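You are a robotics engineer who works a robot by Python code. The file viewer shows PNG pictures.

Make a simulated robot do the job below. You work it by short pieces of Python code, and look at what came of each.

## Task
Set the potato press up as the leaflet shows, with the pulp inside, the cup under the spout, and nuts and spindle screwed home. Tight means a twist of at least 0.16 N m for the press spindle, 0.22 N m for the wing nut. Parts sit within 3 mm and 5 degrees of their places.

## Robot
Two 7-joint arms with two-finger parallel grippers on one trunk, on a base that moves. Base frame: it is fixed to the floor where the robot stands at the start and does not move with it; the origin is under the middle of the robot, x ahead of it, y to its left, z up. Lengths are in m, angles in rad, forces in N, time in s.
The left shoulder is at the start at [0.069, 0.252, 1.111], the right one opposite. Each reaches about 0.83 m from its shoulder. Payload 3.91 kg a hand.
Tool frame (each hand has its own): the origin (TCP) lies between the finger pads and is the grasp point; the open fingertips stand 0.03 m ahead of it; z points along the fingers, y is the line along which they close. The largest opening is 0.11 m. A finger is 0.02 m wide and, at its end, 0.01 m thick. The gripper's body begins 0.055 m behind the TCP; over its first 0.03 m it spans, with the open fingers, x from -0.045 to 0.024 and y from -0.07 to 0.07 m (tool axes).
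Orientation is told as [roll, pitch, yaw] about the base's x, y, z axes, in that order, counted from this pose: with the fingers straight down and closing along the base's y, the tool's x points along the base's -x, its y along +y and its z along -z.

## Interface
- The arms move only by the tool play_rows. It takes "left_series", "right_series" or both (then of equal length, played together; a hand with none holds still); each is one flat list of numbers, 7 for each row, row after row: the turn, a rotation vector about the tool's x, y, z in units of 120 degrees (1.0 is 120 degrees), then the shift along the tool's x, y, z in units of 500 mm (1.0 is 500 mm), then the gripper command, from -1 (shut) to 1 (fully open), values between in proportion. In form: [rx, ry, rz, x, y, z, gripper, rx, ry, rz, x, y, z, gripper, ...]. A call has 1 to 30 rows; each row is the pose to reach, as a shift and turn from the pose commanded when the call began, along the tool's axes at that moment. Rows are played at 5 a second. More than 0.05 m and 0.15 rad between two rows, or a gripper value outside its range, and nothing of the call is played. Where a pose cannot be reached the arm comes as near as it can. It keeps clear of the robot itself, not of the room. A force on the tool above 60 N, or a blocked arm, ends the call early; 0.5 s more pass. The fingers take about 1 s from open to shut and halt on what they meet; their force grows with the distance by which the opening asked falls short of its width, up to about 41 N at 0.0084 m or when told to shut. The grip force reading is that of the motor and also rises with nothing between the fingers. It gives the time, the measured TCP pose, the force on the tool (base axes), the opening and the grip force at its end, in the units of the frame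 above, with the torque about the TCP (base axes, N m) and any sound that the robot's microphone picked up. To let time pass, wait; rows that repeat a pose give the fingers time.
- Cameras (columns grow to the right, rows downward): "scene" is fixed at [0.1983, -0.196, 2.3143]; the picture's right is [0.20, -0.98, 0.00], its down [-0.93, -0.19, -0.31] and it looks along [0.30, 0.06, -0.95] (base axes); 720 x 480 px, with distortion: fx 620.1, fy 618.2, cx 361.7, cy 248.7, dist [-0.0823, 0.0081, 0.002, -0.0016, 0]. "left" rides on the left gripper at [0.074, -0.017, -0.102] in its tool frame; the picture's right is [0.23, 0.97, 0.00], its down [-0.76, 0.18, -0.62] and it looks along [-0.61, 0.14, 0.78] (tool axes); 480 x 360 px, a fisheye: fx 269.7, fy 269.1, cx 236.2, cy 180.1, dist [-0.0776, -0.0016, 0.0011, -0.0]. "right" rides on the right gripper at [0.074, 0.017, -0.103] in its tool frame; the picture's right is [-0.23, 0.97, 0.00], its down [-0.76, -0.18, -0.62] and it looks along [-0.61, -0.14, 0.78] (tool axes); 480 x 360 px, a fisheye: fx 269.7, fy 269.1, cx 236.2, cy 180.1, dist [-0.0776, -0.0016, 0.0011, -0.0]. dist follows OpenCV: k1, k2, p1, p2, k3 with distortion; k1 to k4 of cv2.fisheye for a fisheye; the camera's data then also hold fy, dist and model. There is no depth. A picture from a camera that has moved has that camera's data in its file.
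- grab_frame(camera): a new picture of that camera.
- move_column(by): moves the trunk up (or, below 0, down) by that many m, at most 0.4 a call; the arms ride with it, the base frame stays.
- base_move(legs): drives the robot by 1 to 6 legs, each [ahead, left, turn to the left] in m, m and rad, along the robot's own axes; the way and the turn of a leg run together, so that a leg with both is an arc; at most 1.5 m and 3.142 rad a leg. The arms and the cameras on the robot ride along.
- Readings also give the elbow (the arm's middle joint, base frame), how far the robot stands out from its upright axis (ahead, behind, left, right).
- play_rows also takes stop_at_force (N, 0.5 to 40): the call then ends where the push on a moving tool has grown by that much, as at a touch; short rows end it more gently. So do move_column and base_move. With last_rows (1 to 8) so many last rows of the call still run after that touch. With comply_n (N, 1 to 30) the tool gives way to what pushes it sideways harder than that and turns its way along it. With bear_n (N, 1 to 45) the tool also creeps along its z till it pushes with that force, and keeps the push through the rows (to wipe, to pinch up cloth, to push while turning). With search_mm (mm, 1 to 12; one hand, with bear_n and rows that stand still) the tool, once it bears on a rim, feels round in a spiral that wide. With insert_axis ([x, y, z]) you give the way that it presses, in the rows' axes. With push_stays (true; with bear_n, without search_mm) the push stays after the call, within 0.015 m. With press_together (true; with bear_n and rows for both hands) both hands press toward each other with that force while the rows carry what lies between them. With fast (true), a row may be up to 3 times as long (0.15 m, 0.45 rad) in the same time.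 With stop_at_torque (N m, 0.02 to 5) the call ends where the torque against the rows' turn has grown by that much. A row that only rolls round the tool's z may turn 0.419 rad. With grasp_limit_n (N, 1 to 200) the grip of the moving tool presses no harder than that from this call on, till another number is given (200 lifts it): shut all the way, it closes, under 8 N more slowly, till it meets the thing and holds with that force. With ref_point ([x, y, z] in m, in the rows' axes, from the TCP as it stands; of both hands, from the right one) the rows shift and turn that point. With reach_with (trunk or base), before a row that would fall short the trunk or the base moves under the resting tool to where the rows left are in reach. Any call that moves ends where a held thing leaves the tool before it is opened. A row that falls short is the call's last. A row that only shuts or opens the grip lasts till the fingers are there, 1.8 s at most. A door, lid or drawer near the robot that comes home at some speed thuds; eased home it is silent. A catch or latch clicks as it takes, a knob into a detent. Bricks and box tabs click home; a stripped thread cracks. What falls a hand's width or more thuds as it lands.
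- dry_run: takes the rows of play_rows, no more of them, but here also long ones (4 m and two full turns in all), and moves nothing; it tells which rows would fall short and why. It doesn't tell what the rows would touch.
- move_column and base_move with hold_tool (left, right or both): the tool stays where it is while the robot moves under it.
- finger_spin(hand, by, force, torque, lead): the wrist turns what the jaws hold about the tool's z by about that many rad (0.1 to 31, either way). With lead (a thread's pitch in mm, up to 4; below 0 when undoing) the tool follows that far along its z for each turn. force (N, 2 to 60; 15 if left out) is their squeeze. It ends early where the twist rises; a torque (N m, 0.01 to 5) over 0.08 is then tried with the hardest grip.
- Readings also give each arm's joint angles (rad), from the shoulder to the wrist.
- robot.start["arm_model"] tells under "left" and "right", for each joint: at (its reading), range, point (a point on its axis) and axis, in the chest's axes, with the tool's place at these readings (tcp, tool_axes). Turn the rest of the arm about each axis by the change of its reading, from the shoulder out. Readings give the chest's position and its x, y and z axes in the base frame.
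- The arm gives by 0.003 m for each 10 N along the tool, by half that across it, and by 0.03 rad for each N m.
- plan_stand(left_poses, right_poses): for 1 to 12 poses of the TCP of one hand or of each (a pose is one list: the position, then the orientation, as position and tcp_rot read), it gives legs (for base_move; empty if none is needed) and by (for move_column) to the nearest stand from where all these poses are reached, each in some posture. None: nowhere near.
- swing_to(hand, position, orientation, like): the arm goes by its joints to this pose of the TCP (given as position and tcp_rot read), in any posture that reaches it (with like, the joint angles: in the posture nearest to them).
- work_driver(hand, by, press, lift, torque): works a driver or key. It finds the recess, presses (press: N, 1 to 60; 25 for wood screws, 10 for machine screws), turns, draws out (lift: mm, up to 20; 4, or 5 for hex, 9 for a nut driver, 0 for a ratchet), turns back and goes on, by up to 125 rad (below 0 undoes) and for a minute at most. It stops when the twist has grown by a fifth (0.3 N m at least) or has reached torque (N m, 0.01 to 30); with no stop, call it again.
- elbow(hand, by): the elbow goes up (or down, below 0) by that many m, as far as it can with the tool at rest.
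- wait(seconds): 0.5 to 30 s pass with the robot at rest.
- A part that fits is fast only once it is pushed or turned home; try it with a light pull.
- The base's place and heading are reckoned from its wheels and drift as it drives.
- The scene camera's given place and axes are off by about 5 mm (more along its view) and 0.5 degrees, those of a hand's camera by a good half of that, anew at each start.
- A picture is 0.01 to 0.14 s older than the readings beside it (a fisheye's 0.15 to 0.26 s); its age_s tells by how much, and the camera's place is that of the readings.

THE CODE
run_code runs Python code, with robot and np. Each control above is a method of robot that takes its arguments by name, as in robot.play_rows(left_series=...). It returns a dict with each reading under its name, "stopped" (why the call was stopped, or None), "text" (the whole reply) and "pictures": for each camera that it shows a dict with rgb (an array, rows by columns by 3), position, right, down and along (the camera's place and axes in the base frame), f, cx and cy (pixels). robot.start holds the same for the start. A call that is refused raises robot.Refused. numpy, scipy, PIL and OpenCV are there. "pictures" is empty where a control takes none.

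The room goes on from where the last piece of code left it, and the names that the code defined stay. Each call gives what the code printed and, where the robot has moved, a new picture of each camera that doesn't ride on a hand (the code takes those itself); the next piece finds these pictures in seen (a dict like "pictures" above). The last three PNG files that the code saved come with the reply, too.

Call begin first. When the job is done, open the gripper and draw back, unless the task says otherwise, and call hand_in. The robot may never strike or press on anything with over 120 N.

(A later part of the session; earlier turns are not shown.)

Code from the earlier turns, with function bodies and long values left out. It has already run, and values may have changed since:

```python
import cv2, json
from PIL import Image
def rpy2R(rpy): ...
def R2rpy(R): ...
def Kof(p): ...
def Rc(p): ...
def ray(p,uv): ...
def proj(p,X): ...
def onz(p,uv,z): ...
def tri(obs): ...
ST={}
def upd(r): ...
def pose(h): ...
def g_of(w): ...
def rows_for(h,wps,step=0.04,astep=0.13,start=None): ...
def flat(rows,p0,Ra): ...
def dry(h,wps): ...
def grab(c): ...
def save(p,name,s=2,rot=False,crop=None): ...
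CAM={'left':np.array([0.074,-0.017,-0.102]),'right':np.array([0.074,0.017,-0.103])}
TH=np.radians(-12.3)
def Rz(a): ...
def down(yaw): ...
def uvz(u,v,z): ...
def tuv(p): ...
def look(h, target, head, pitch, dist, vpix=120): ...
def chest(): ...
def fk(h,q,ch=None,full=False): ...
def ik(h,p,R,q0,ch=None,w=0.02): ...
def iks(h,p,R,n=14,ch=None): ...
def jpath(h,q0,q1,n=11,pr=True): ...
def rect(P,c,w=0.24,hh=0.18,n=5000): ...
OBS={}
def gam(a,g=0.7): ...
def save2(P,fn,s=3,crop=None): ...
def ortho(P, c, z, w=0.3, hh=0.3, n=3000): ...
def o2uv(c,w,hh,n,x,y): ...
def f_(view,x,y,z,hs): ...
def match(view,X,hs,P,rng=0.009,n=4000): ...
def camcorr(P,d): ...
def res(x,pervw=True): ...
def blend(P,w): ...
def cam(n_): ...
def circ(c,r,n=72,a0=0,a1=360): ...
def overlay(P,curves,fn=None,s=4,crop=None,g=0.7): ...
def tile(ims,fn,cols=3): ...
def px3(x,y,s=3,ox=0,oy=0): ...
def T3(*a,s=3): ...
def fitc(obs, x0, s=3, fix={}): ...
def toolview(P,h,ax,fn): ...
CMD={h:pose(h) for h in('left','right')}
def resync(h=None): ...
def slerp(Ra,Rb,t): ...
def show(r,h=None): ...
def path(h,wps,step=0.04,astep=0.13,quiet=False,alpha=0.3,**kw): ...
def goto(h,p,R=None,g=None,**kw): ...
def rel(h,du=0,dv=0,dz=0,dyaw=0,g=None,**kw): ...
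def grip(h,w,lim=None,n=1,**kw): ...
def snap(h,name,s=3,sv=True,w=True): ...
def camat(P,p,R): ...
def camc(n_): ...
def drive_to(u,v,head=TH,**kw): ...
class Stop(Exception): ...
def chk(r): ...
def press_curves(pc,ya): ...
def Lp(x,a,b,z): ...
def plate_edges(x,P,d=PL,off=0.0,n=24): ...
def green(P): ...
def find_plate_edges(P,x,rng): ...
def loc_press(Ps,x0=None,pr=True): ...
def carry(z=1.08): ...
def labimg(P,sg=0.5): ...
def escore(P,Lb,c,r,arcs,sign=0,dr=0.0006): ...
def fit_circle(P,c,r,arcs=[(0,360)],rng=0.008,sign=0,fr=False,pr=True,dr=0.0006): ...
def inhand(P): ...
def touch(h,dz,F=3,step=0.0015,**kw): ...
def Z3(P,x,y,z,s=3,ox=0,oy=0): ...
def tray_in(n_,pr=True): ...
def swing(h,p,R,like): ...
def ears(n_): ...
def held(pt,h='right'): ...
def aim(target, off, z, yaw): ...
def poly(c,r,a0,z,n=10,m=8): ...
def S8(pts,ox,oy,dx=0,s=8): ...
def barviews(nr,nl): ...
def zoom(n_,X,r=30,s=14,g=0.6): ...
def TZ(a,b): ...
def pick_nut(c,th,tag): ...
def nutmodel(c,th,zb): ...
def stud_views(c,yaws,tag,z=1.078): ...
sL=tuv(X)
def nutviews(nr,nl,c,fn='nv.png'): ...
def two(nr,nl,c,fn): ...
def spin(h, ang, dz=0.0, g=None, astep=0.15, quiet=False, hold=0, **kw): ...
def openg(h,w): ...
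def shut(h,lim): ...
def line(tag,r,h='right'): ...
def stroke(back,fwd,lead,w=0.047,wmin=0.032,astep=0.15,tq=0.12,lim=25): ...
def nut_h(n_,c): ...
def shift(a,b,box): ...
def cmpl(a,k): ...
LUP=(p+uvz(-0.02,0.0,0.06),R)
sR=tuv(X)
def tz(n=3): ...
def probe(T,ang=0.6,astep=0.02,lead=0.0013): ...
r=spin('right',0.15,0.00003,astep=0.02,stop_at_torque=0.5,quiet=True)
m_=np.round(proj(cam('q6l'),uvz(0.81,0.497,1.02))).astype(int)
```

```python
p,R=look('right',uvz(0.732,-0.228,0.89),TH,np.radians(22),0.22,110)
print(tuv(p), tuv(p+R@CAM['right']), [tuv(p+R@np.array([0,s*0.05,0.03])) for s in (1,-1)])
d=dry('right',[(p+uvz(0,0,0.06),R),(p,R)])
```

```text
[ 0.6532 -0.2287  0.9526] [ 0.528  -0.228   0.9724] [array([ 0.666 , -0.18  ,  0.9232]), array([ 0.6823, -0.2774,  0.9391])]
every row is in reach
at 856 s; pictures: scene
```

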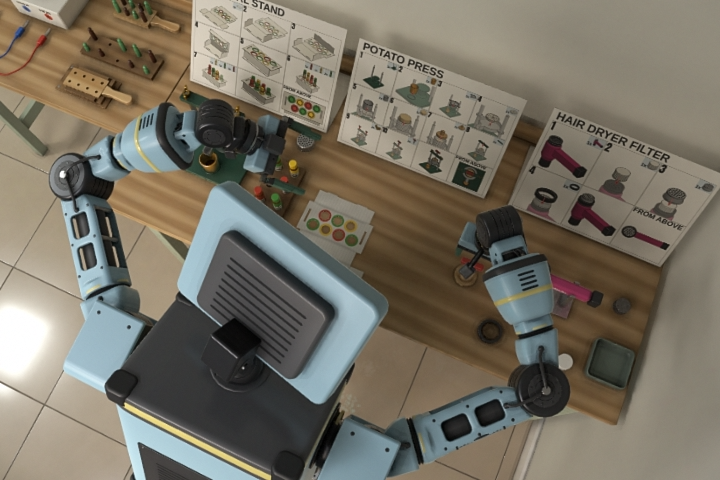

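```python
chk(path('right',[(p+uvz(0,0,0.07),R),(p,R)],step=0.02))
snap('right','s1',sv=False)
chk(path('right',[(p+uvz(0,0,0.07),R),(uvz(0.732,-0.215,1.0),down(TH+1.57))],step=0.02))
snap('right','s2',sv=False)
chk(goto('right',uvz(0.732,-0.229,0.985),down(TH),step=0.02))
snap('right','s3',sv=False)
Image.fromarray(cv2.resize(gam(OBS['s1']['rgb'],0.7)[20:190,160:320],None,fx=7,fy=7,interpolation=cv2.INTER_CUBIC)).save('a.png')
tile([cv2.resize(gam(OBS[k]['rgb'],0.7)[40:200,160:320],None,fx=6,fy=6,interpolation=cv2.INTER_CUBIC) for k in('s2','s3')],'b.png',2)
```

```text
right uvz [ 0.6529 -0.2281  0.9525] rp [-0.224 -0.751] yaw-TH 0.321 F [-0.2  0.1 -0.3] T [ 0.02 -0.06  0.02] op 0.0796 gf 0.1 q [1.836, 1.302, -1.627, 2.393, 0.623, -1.166, 1.08]
  t 858.6 stopped None ["right joints allow a turn about the tool's z of: [1.92, -4.363]"]
right uvz [ 0.7323 -0.2151  0.9991] rp [0.003 0.001] yaw-TH 1.569 F [-0.2 -0.6 -0.5] T [ 0.02 -0.06  0.01] op 0.0796 gf 0.2 q [2.121, 0.838, -1.604, 1.58, 1.641, -1.616, -0.822]
  t 862.8 stopped None ["right joints allow a turn about the tool's z of: [3.84, -2.094]"]
right uvz [ 0.7326 -0.2296  0.9848] rp [ 0.001 -0.001] yaw-TH -0.001 F [-0.3  0.5  0.5] T [-0.02 -0.   -0.02] op 0.0796 gf 0.2 q [2.101, 0.866, -1.634, 1.58, 1.627, -1.574, 0.717]
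  t 866.2 stopped None ["right joints allow a turn about the tool's z of: [2.269, -3.665]"]
at 867 s; pictures: scene, a.png, b.png
```

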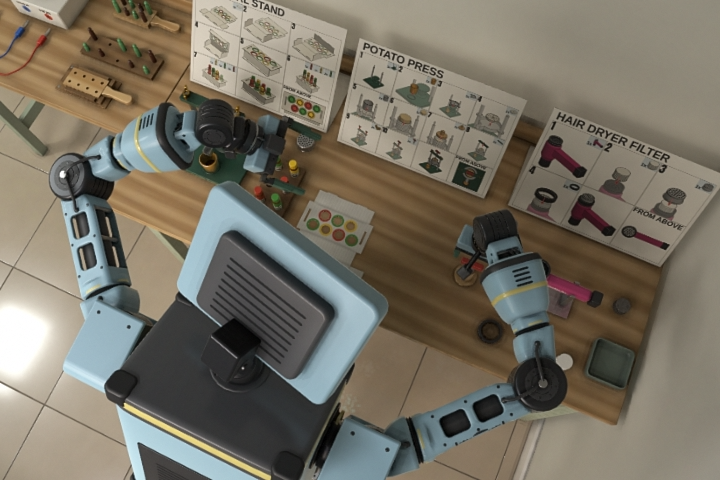

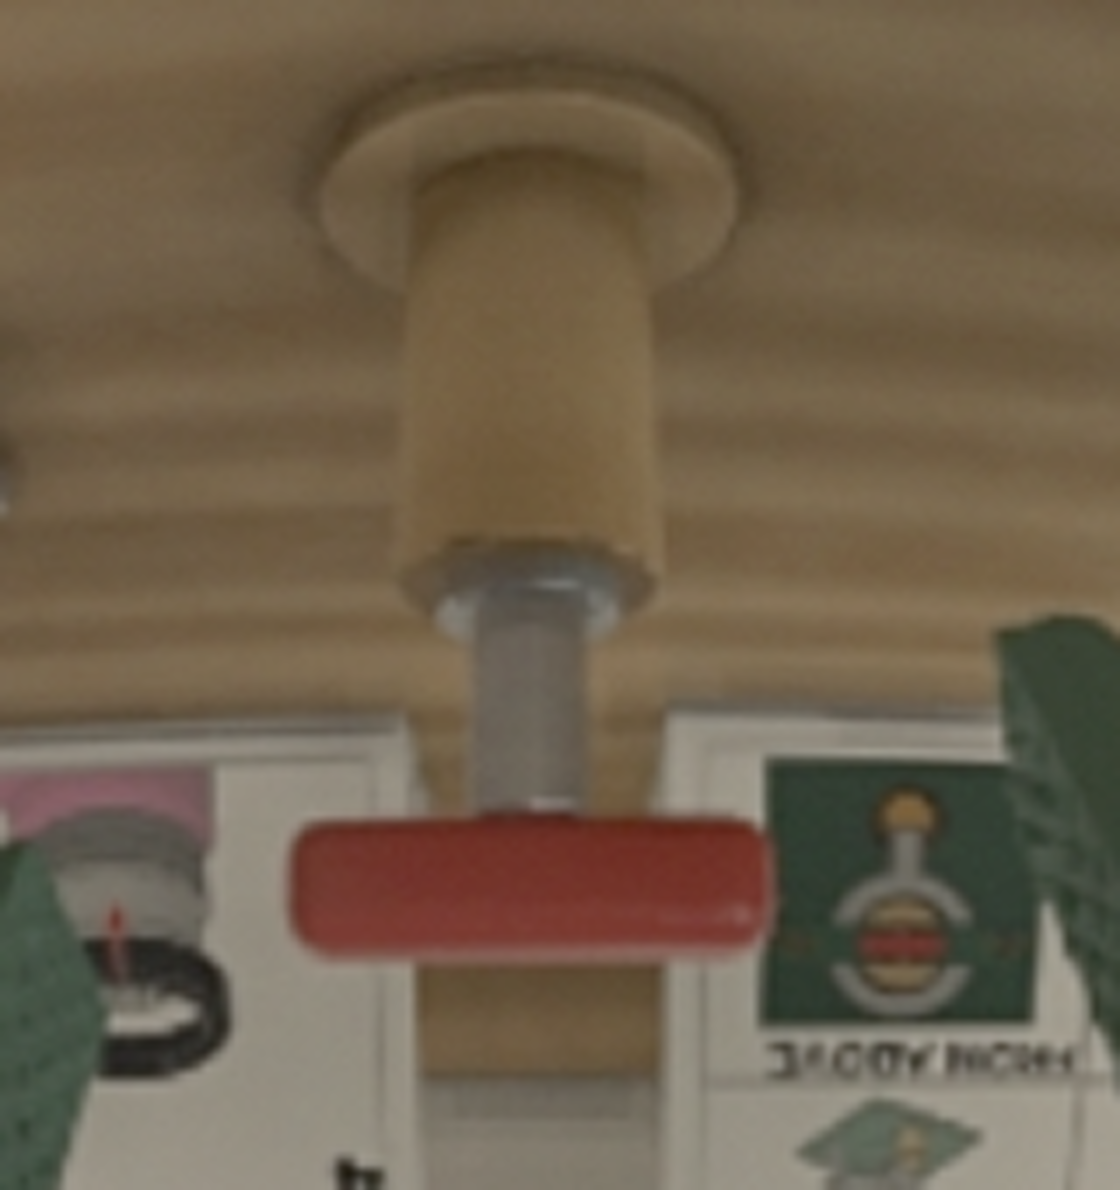

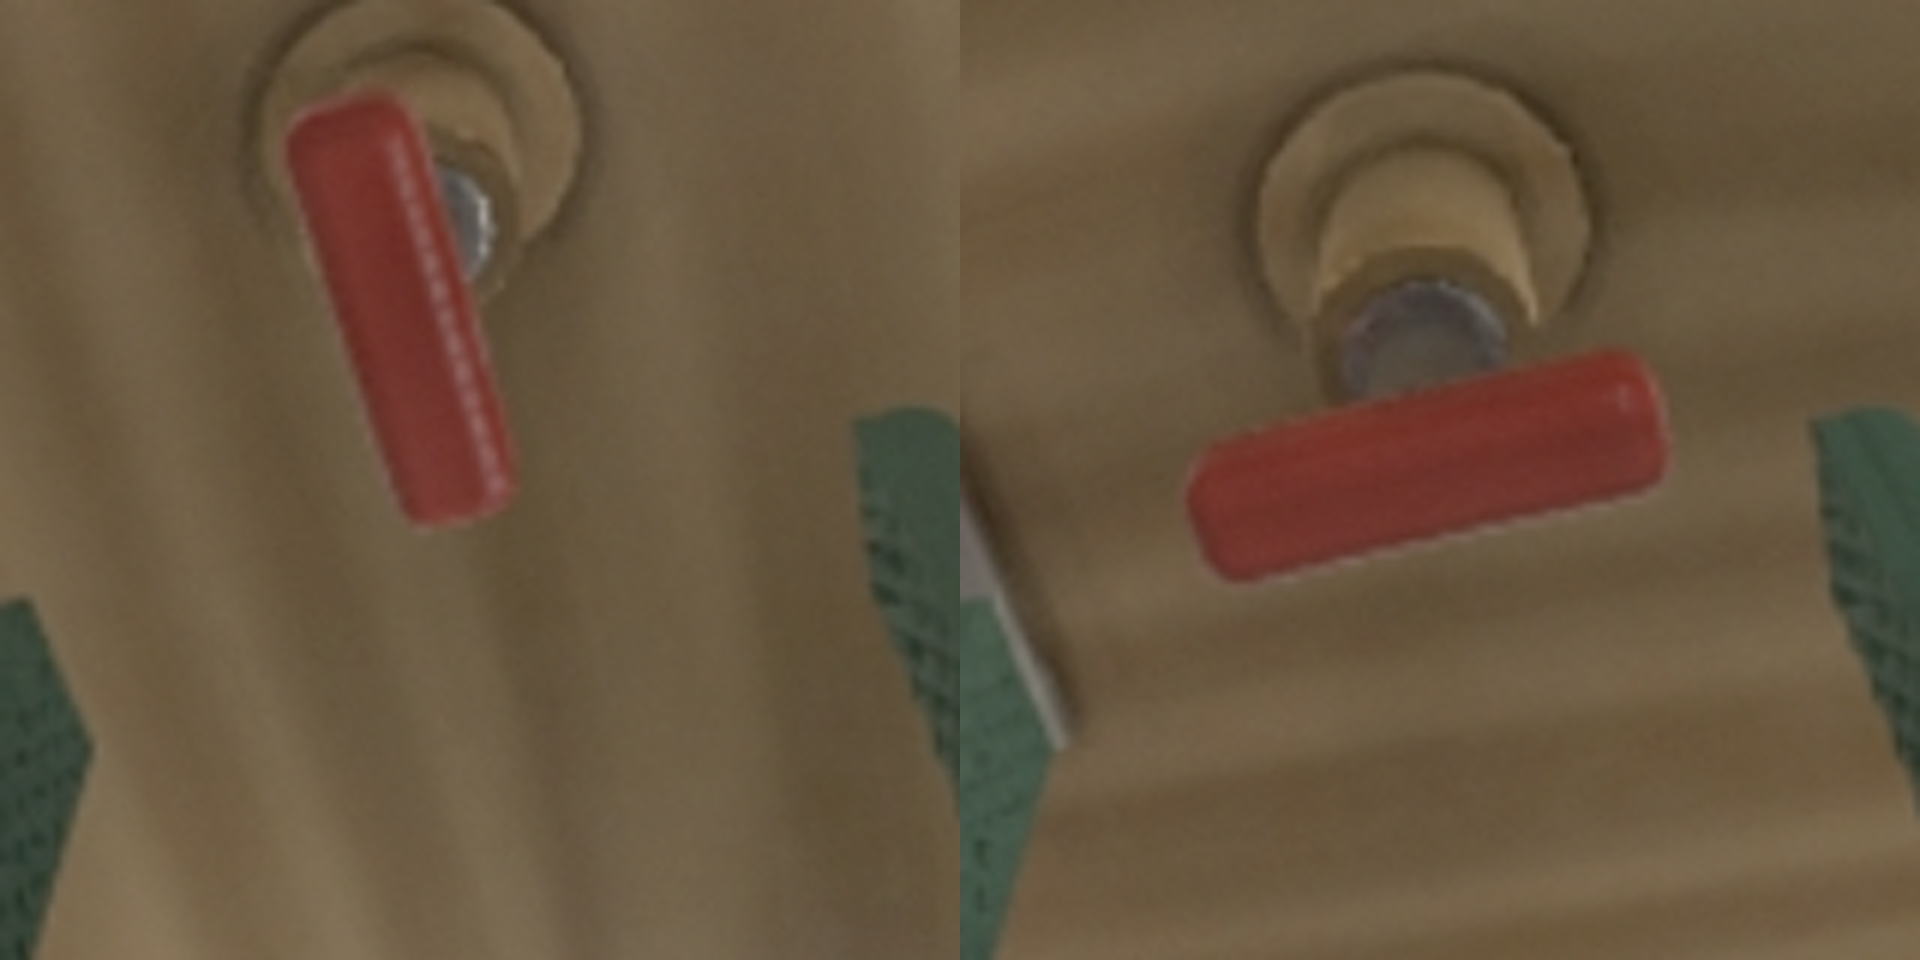

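```python
c1,c2_,c3=camc('s1'),camc('s2'),camc('s3')
Xc,e=tri([(c1,px3(532,886,7,160,20)),(c2_,px3(402,312,6,160,40)),(c3,px3(470,466,6,160,40))]);print('centre',tuv(Xc),e)
Xa,e=tri([(c1,px3(293,885,7,160,20)),(c3,px3(240,519,6,160,40))]);print('end -v',tuv(Xa),e)
Xb,e=tri([(c1,px3(771,887,7,160,20)),(c3,px3(700,414,6,160,40))]);print('end +v',tuv(Xb),e)
Xk,e=tri([(c1,px3(528,612,7,160,20)),(c3,px3(464,355,6,160,40))]);print('collar',tuv(Xk),e)
def spmodel(c,th,hl=0.027,hr=0.007):
    c=np.array(c);y=np.array([-np.sin(th),np.cos(th),0]);x=np.array([np.cos(th),np.sin(th),0]);z=np.array([0,0,1.]);a=np.linspace(0,2*np.pi,24)
    E=[np.array([uvz(*(c+s*hl*y+hr*(np.cos(t)*x+np.sin(t)*z))) for t in a]) for s in(-1,1)]
    return [np.vstack(E),circ((c[0],c[1],c[2]-0.0345),0.0105,30)]
cH=(tuv(Xa)+tuv(Xb))/2;d=tuv(Xb)-tuv(Xa);thH=np.arctan2(-d[0],d[1]);print(cH,thH,np.linalg.norm(d))
tile([overlay(c,spmodel(cH,thH)+[circ((cH[0],cH[1],0.8255),0.028,40)],s=4,crop=(160,20,320,190)) for c in(c1,c2_,c3)],'a.png',3)
```

```text
centre [ 0.7348 -0.2276  0.9204] [[0.2, 0.0], [-0.3, 0.3], [-0.5, -0.3]]
end -v [ 0.7355 -0.2554  0.9197] [[0.1, -0.0], [-0.1, 0.0]]
end +v [ 0.7342 -0.2002  0.9206] [[0.1, -0.0], [-0.1, 0.0]]
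collar [ 0.7345 -0.2278  0.8862] [[0.3, -0.0], [-0.3, 0.1]]
[ 0.7349 -0.2278  0.9202] 0.023969165576380326 0.05530586704321934
at 867 s; pictures: a.png
```

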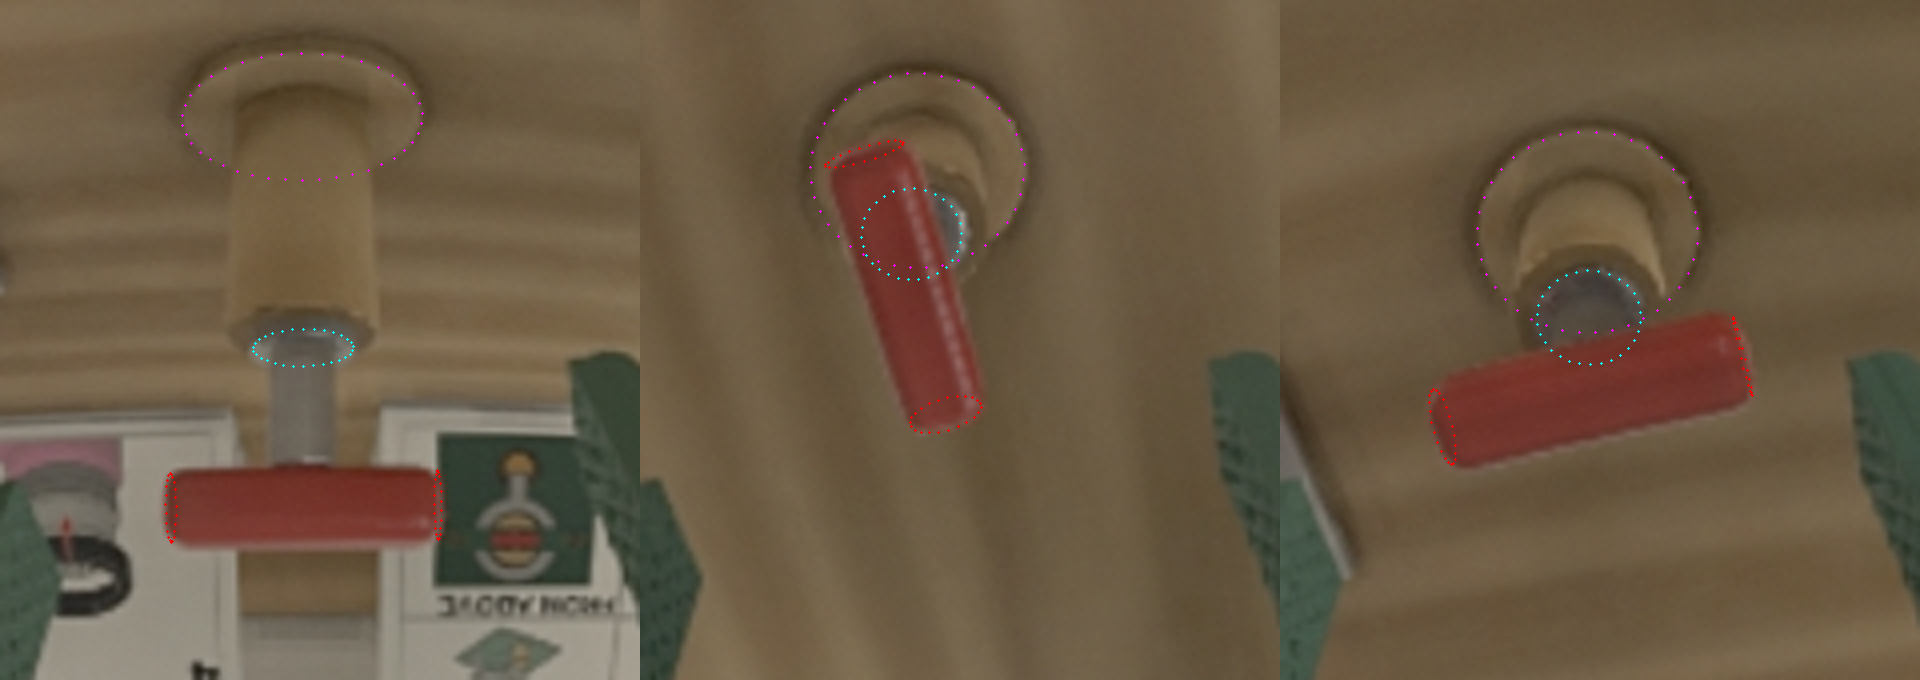

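```python
cH=np.array([0.7347,-0.2278,0.9203]);thH=0.02
chk(goto('right',uvz(cH[0],cH[1],0.965),down(TH+thH),g=g_of(0.072),step=0.008,alpha=0,quiet=True))
chk(goto('right',uvz(cH[0],cH[1],0.9353),down(TH+thH),step=0.004,alpha=0,stop_at_force=3))
snap('right','s4',sv=False)
tile([overlay(inhand('s4'),spmodel((0,0,-0.015),0.0)+[circ((0,0,0.8255-0.9353),0.028,40)],s=6,crop=(150,30,330,210))],'a.png',1)
```

```text
right uvz [ 0.7356 -0.2272  0.9345] rp [-0.002 -0.003] yaw-TH 0.024 F [ 0.6 -0.5 -0.8] T [ 0.01 -0.03 -0.02] op 0.0714 gf 0.1 q [2.011, 0.853, -1.648, 1.564, 1.569, -1.491, 0.691]
  t 869.9 stopped None ["right joints allow a turn about the tool's z of: [2.269, -3.665]"]
at 870 s; pictures: scene, a.png
```

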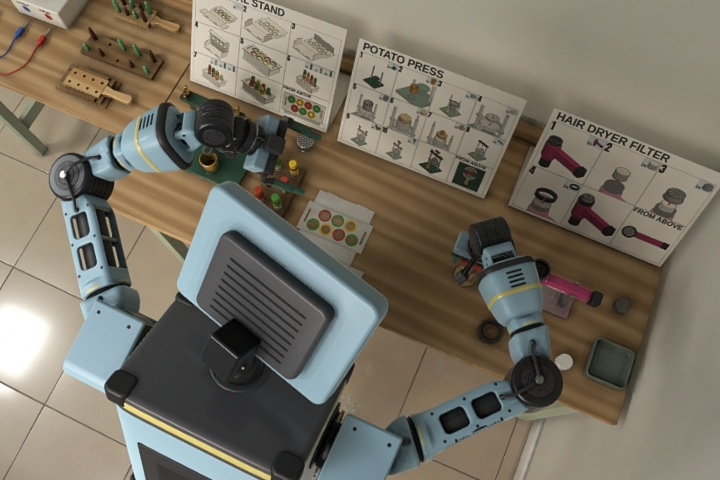

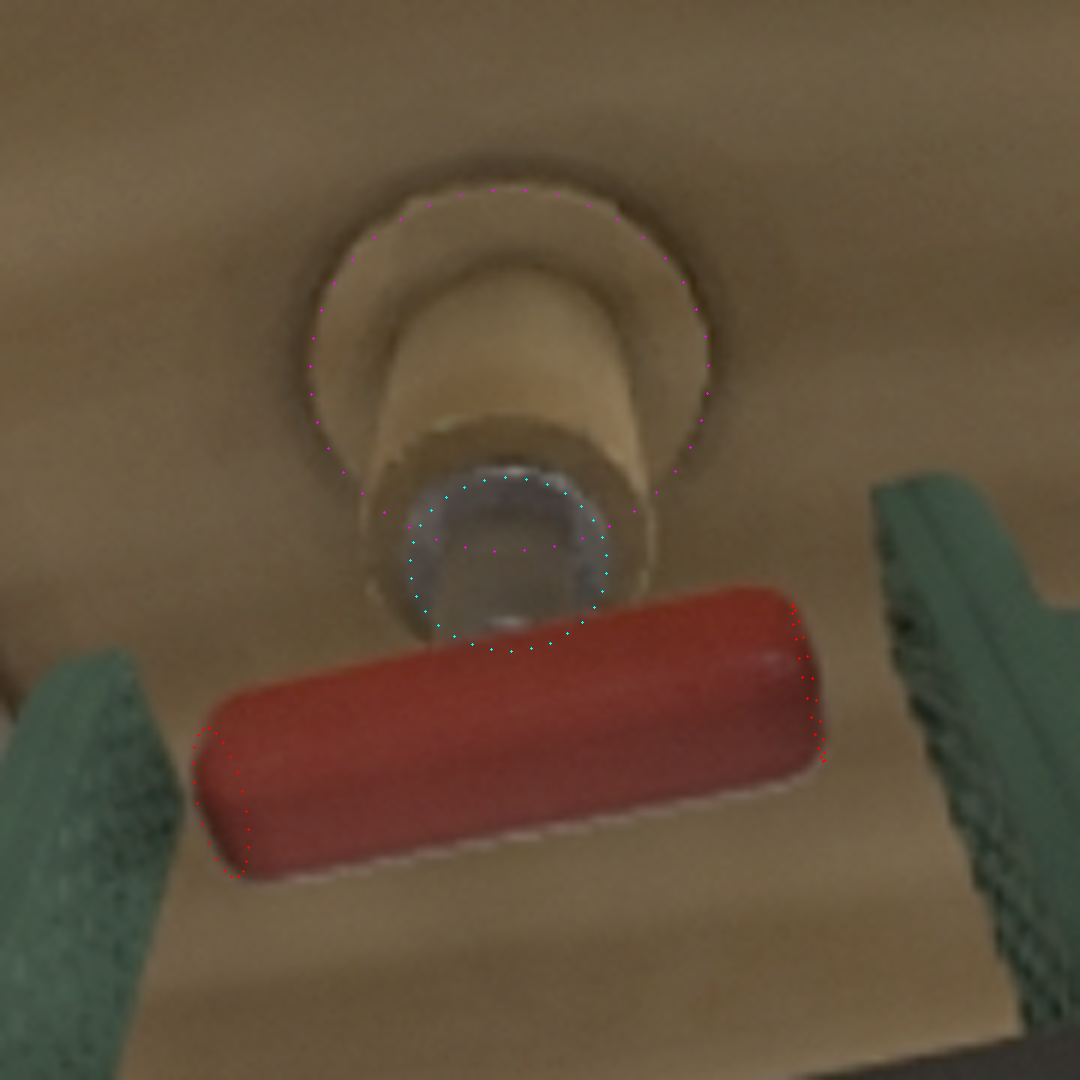

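```python
r=grip('right',0,lim=35,n=2)
r=upd(robot.wait(seconds=0.5));print(r['right_mean force'])
chk(rel('right',dz=0.025,step=0.003))
r=upd(robot.wait(seconds=0.5));print(r['right_mean force'])
snap('right','s5',sv=False)
tile([overlay(inhand('s5'),spmodel((0,0,-0.015),0.0)+[circ((0,0,0.8255-0.9603),0.028,40)],s=6,crop=(150,30,330,210))],'a.png',1)
```

```text
right uvz [ 0.7356 -0.2273  0.9346] rp [-0.002 -0.003] yaw-TH 0.024 F [ 0.9 -0.6  0.2] T [0.01 0.   0.01] op 0.0552 gf 31.7 q [2.011, 0.853, -1.648, 1.564, 1.569, -1.491, 0.691]
  t 871.4 stopped None ["right joints allow a turn about the tool's z of: [2.269, -3.665]"]
[0.01, 0.48, -0.23]
right uvz [ 0.7338 -0.2278  0.9584] rp [-0.002 -0.003] yaw-TH 0.024 F [ 0.2  0.4 -1.1] T [0.02 0.01 0.  ] op 0.0551 gf 31.8 q [2.063, 0.857, -1.651, 1.571, 1.602, -1.525, 0.693]
  t 874.0 stopped None ["right joints allow a turn about the tool's z of: [2.269, -3.665]"]
[-0.08, -0.06, -1.01]
at 875 s; pictures: scene, a.png
```

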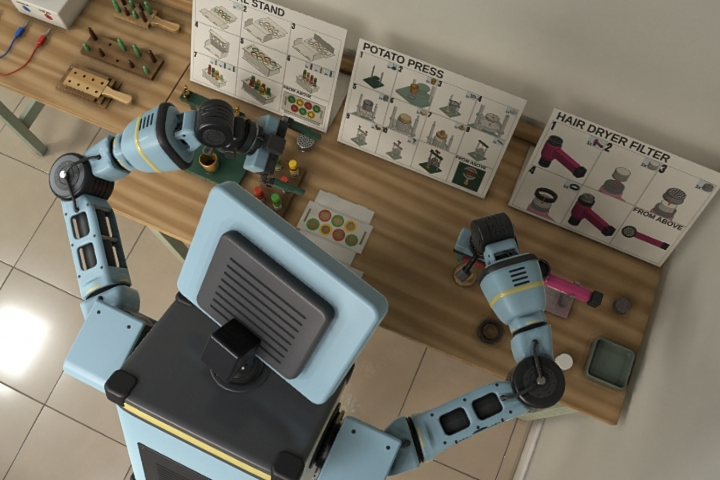

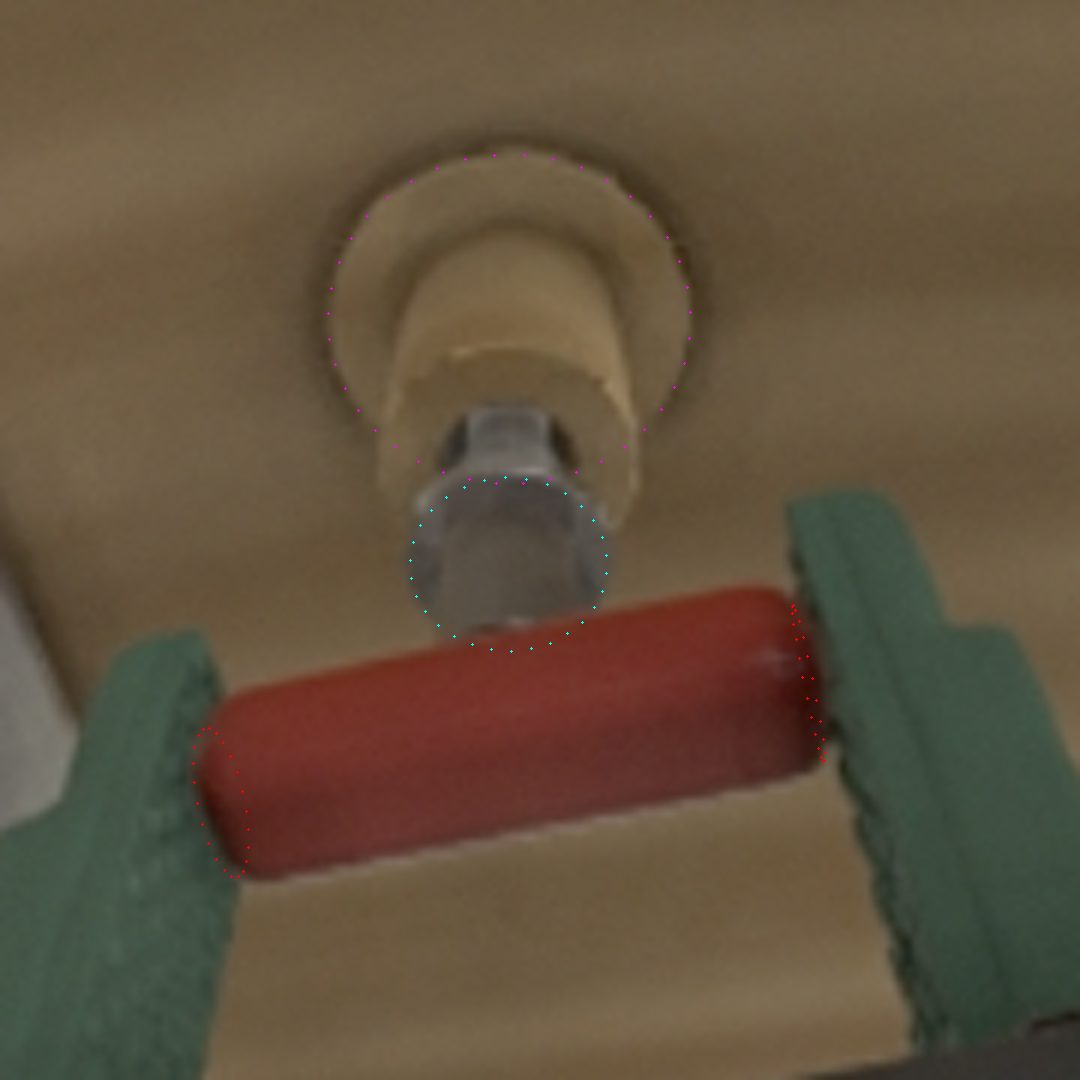

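```python
chk(rel('right',dz=0.045,step=0.005,quiet=True))
chk(rel('right',dz=0.06,step=0.012))
snap('right','s6',sv=False)
Pl=cam(snap('left','s6l',sv=False) and 's6l')
o=tuv(Pl['position']);print(o, tuv(pose('left')[0]))
chk(goto('right',uvz(0.765,0.0,1.15),down(TH+0.0),step=0.02))
snap('left','s7l',sv=False);snap('right','s7',sv=False)
overlay(cam('s7l'),[np.array([uvz(0.765,0.0,z) for z in np.arange(1.03,1.151,0.005)])],'a.png',s=3,crop=(0,0,480,300))
```

```text
right uvz [ 0.735  -0.2279  1.0655] rp [-0.002 -0.003] yaw-TH 0.024 F [-0.1 -0.1 -1.4] T [-0.02 -0.   -0.01] op 0.0551 gf 32.1 q [2.246, 0.833, -1.602, 1.518, 1.719, -1.717, 0.675]
  t 878.5 stopped None ["right joints allow a turn about the tool's z of: [2.269, -3.665]"]
[0.6728 0.3107 1.1609] [0.7091 0.191  1.1609]
right uvz [ 0.7664 -0.002   1.1469] rp [0.001 0.   ] yaw-TH 0.005 F [-0.4  0.8 -1.6] T [ 0.02  0.02 -0.01] op 0.0551 gf 31.7 q [2.314, 0.208, -1.485, 1.061, 1.761, -1.84, 0.892]
  t 882.6 stopped None ["right joints allow a turn about the tool's z of: [2.094, -3.84]"]
at 884 s; pictures: scene, a.png
```

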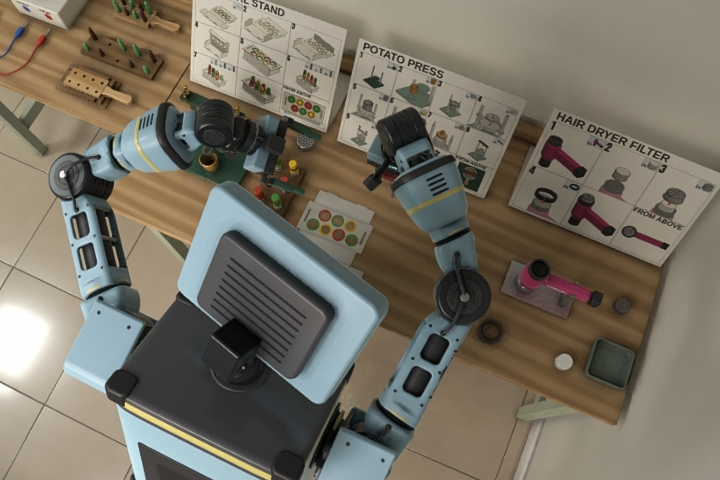

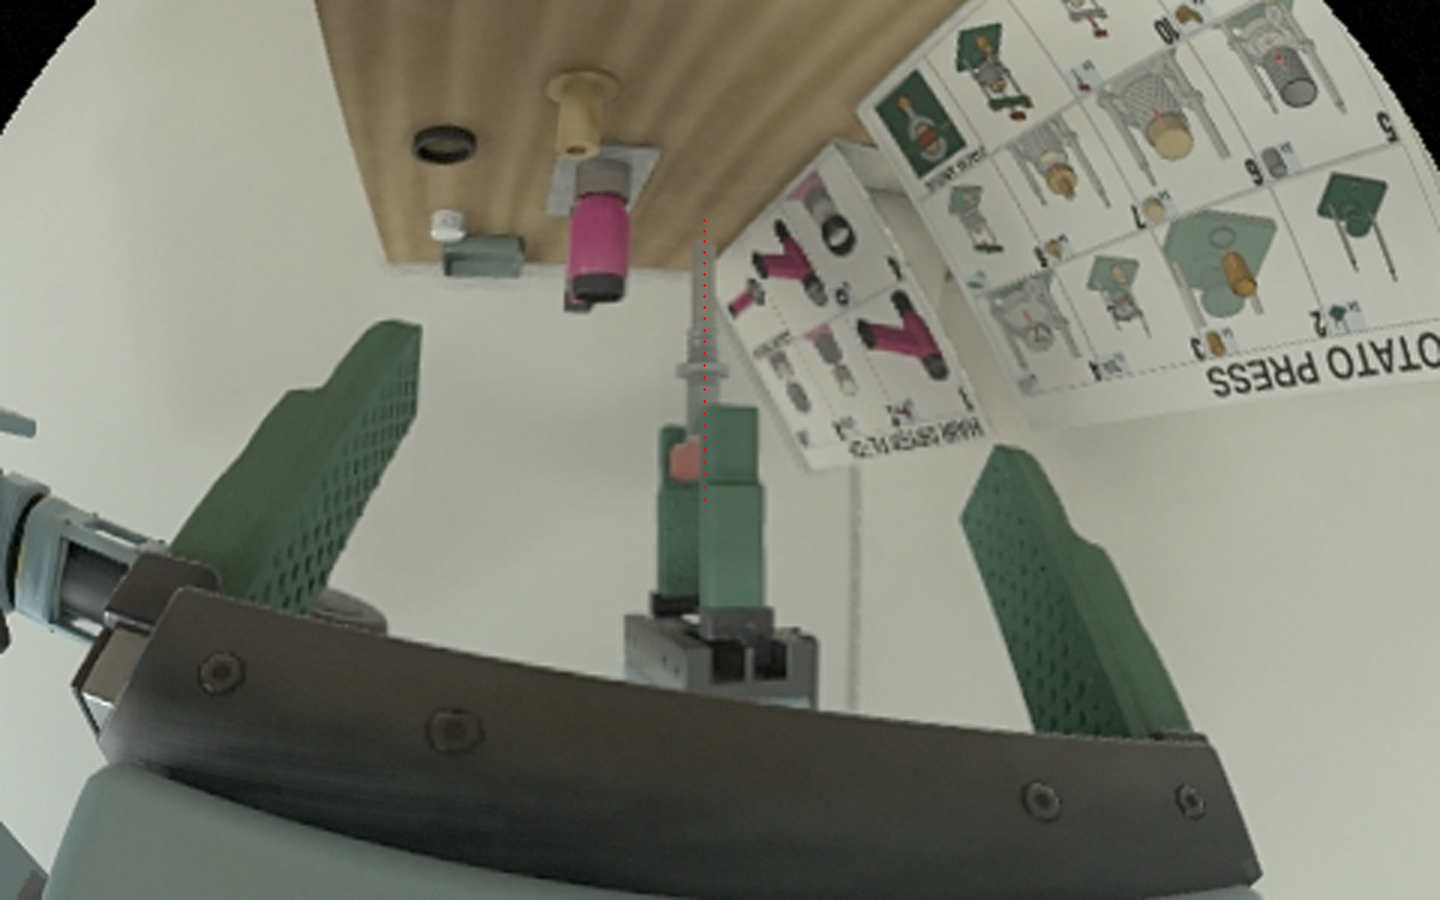

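```python
ims=[]
for i,ya in enumerate([-1.28,0.29,1.86,3.43]):
    chk(goto('right',uvz(0.765,0.0,1.17),down(TH+ya),step=0.02,astep=0.14,quiet=True))
    snap('left','sp%d'%i,sv=False);pc=tuv(CMD['right'][0]);print(pc,tuv(pose('right')[0]))
    ims.append(overlay(camc('sp%d'%i),[np.array([uvz(pc[0],pc[1],pc[2]-z) for z in np.arange(0.0,0.1251,0.005)])],s=9,crop=(210,80,260,185)))
tile(ims,'a.png',4)
```

```text
[ 0.7644 -0.0003  1.1702] [ 0.763  -0.0007  1.1701]
[0.7649 0.0001 1.1703] [0.7648 0.0002 1.1707]
[0.7651 0.0001 1.1702] [ 0.7665 -0.0001  1.1697]
[ 0.7652 -0.0002  1.1695] [ 0.7657 -0.0005  1.1687]
at 896 s; pictures: scene, a.png
```

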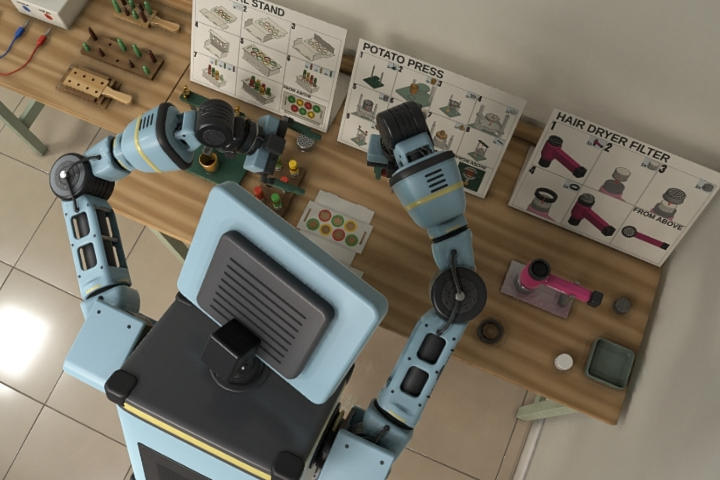

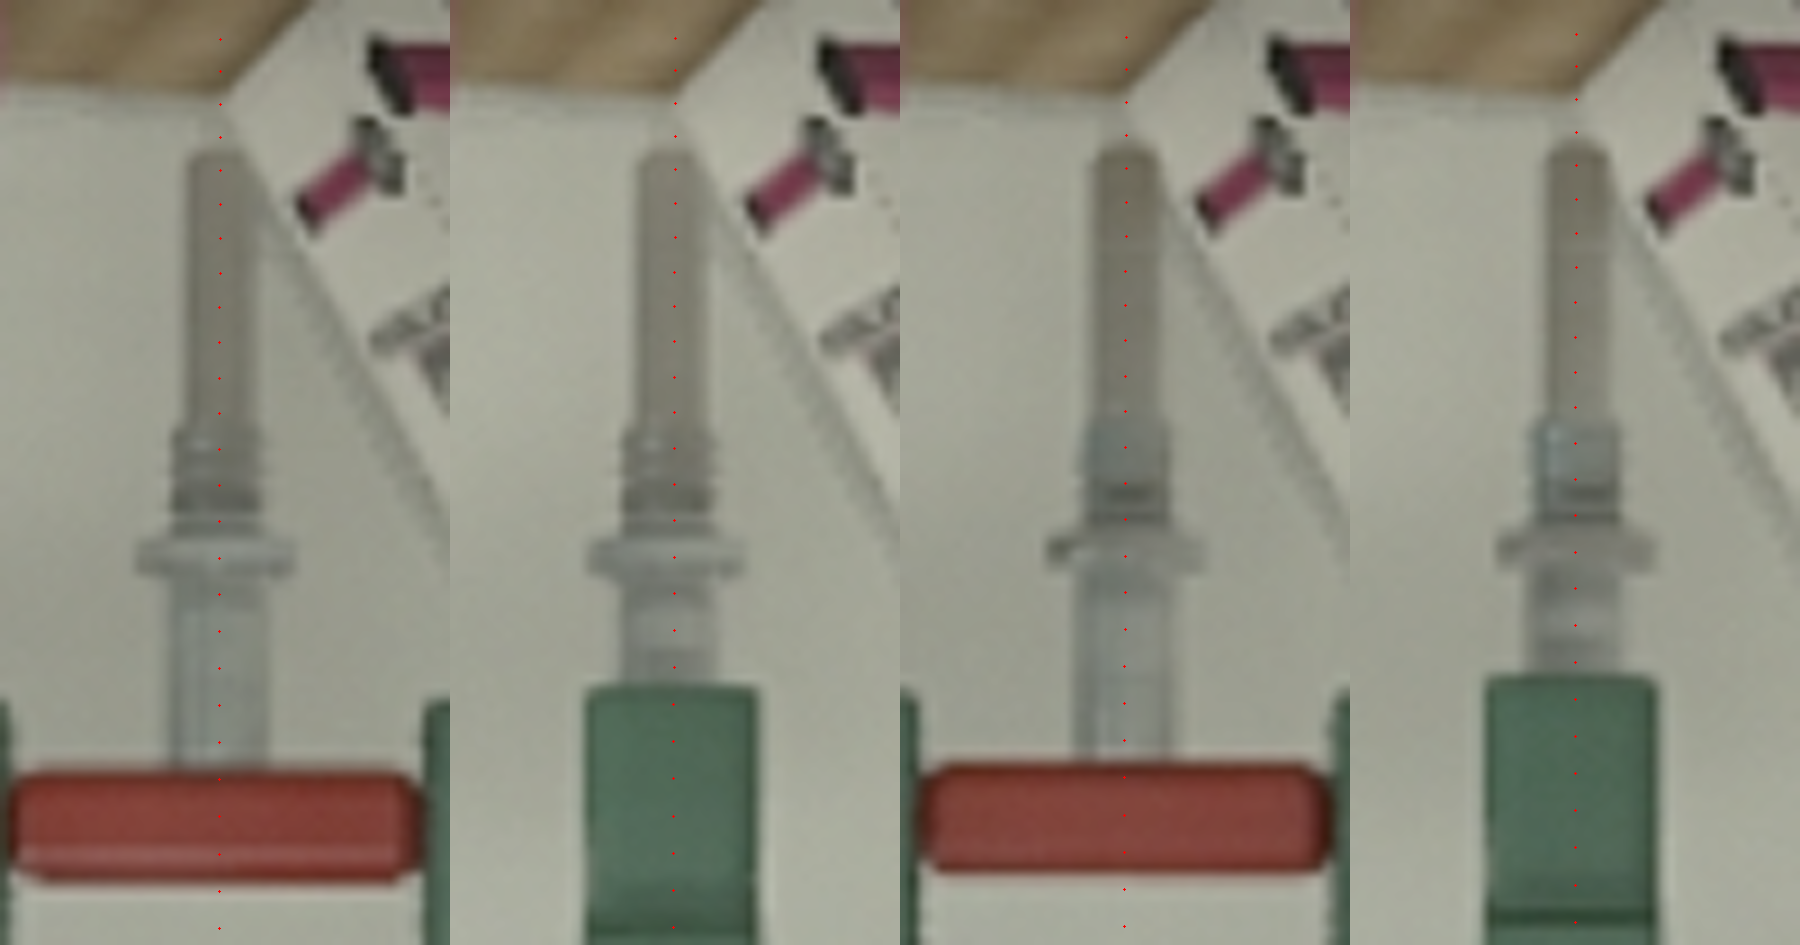

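```python
chk(goto('right',uvz(0.70,-0.05,1.15),down(TH+1.7),step=0.025,astep=0.14,quiet=True))
chk(goto('right',carry(1.13),down(TH+0.0),step=0.025,astep=0.14,quiet=True))
chk(drive_to(0.20,0.60))
cB=np.array([0.8103,0.4962,1.0215])
chk(goto('right',uvz(0.70,0.47,1.165),down(TH+0.0),step=0.02,quiet=True))
chk(goto('right',uvz(0.835,0.496,1.165),down(TH+0.0),step=0.02))
snap('right','b0',sv=False)
overlay(camc('b0'),[circ(cB,0.0133,40),circ((sR[0],sR[1],1.0266),0.0035,16),circ((sL[0],sL[1],1.0266),0.0035,16)],'a.png',s=5,crop=(110,0,370,170))
```

```text
left uvz [0.7369 0.7186 1.161 ] rp [ 0.287 -0.882] yaw-TH -1.648 F [-0.8  0.9 -0.1] T [ 0.   -0.02  0.  ] op 0.1099 gf 0.0 q [2.098, 0.855, -1.333, 1.81, 1.991, -0.979, -0.572]
right uvz [0.6059 0.4147 1.1303] rp [0.001 0.001] yaw-TH -0.004 F [ 0.2  1.3 -1.1] T [ 0.   -0.01  0.01] op 0.0551 gf 32.3 q [2.59, 0.806, -1.738, 2.059, 2.047, -1.614, 1.229]
  t 907.5 stopped None []
base [0.2073 0.6084 0.    ] -0.002324502004697443 [0.6, 0.283, 0.558, 0.539] [0.3722, 0.5404, 1.1654]
right uvz [0.836  0.4962 1.1667] rp [0.003 0.001] yaw-TH -0.004 F [ 0.4 -0.9 -0.8] T [ 0.02  0.01 -0.03] op 0.0551 gf 32.3 q [2.402, 0.108, -1.749, 0.721, 1.934, -1.778, 0.616]
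  t 911.1 stopped None ["right joints allow a turn about the tool's z of: [2.443, -3.491]"]
at 912 s; pictures: scene, a.png
```

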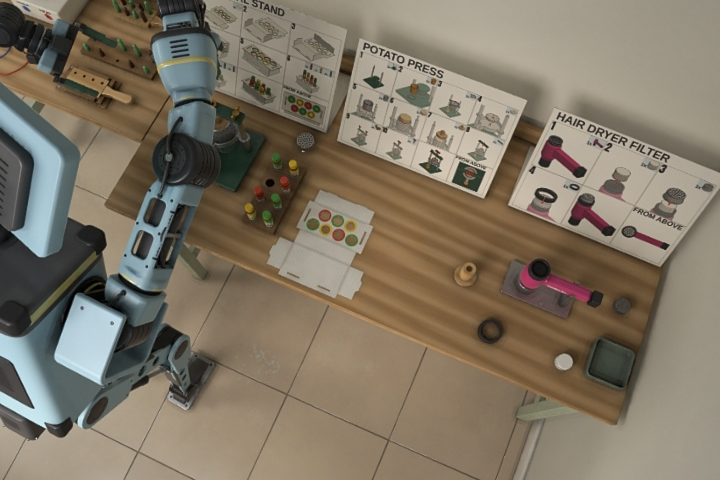

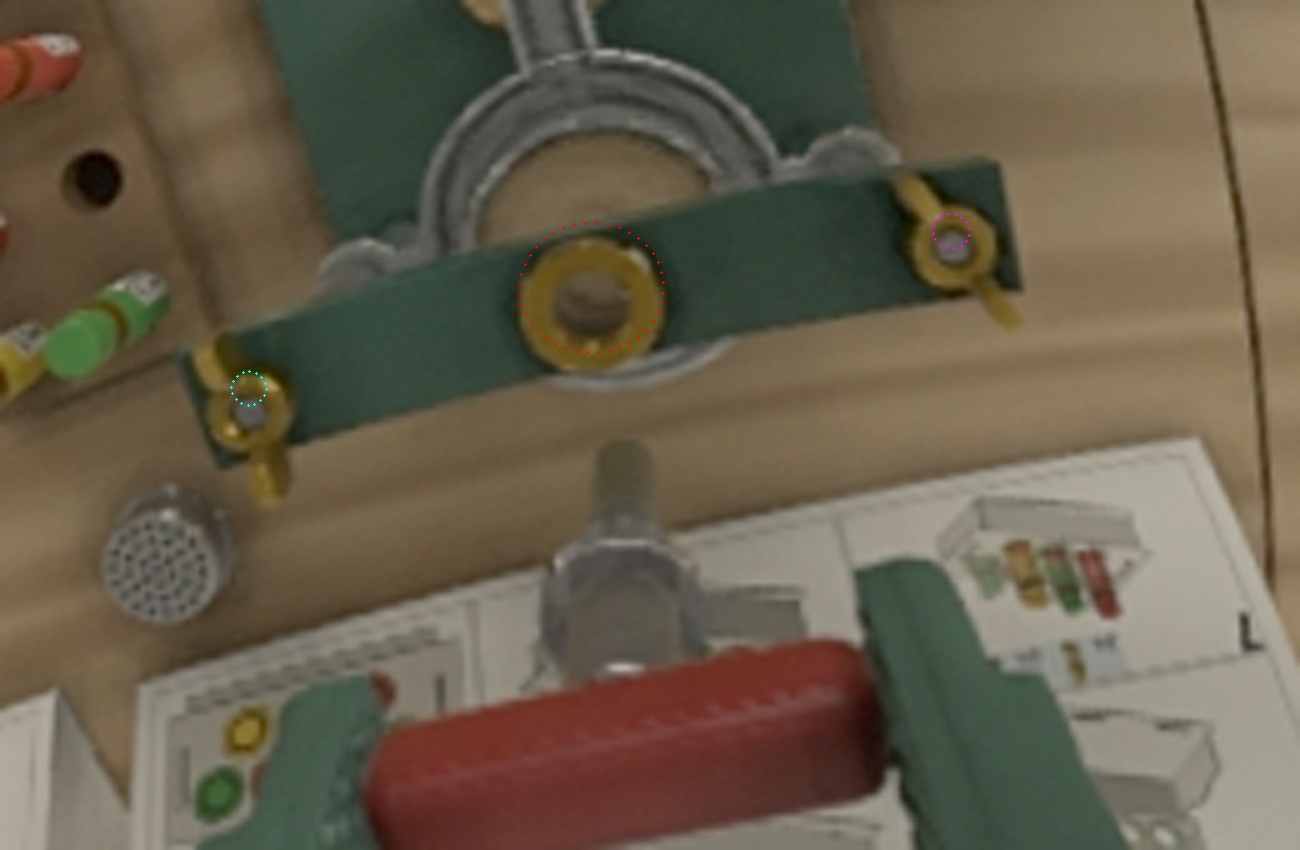

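```python
cB=fit_circle(camc('b0'),cB,0.0133,rng=0.006)
ims=[];fits=[]
for i,ya in enumerate([0.0,1.57,3.0]):
    chk(goto('right',aim(cB,(-0.012,0),1.142,ya),down(TH+ya),step=0.012,astep=0.14,quiet=True))
    snap('right','b%d'%(i+1),sv=False);P=camc('b%d'%(i+1))
    f=fit_circle(P,cB,0.0133,rng=0.003);fits.append(f)
    ims.append(overlay(P,[circ(f,0.0133,40),circ(f,0.0068,24)],s=10,crop=(200,48,260,118)))
tile(ims,'a.png',3);print(np.mean(fits,0))
```

```text
circle [0.8137 0.4953 1.0215] r 0.0133 score 3.62
circle [0.8139 0.4951 1.0215] r 0.0133 score 3.61
circle [0.814  0.4962 1.0215] r 0.0133 score 3.45
circle [0.8139 0.4956 1.0215] r 0.0133 score 3.61
[0.8139 0.4956 1.0215]
at 919 s; pictures: scene, a.png
```

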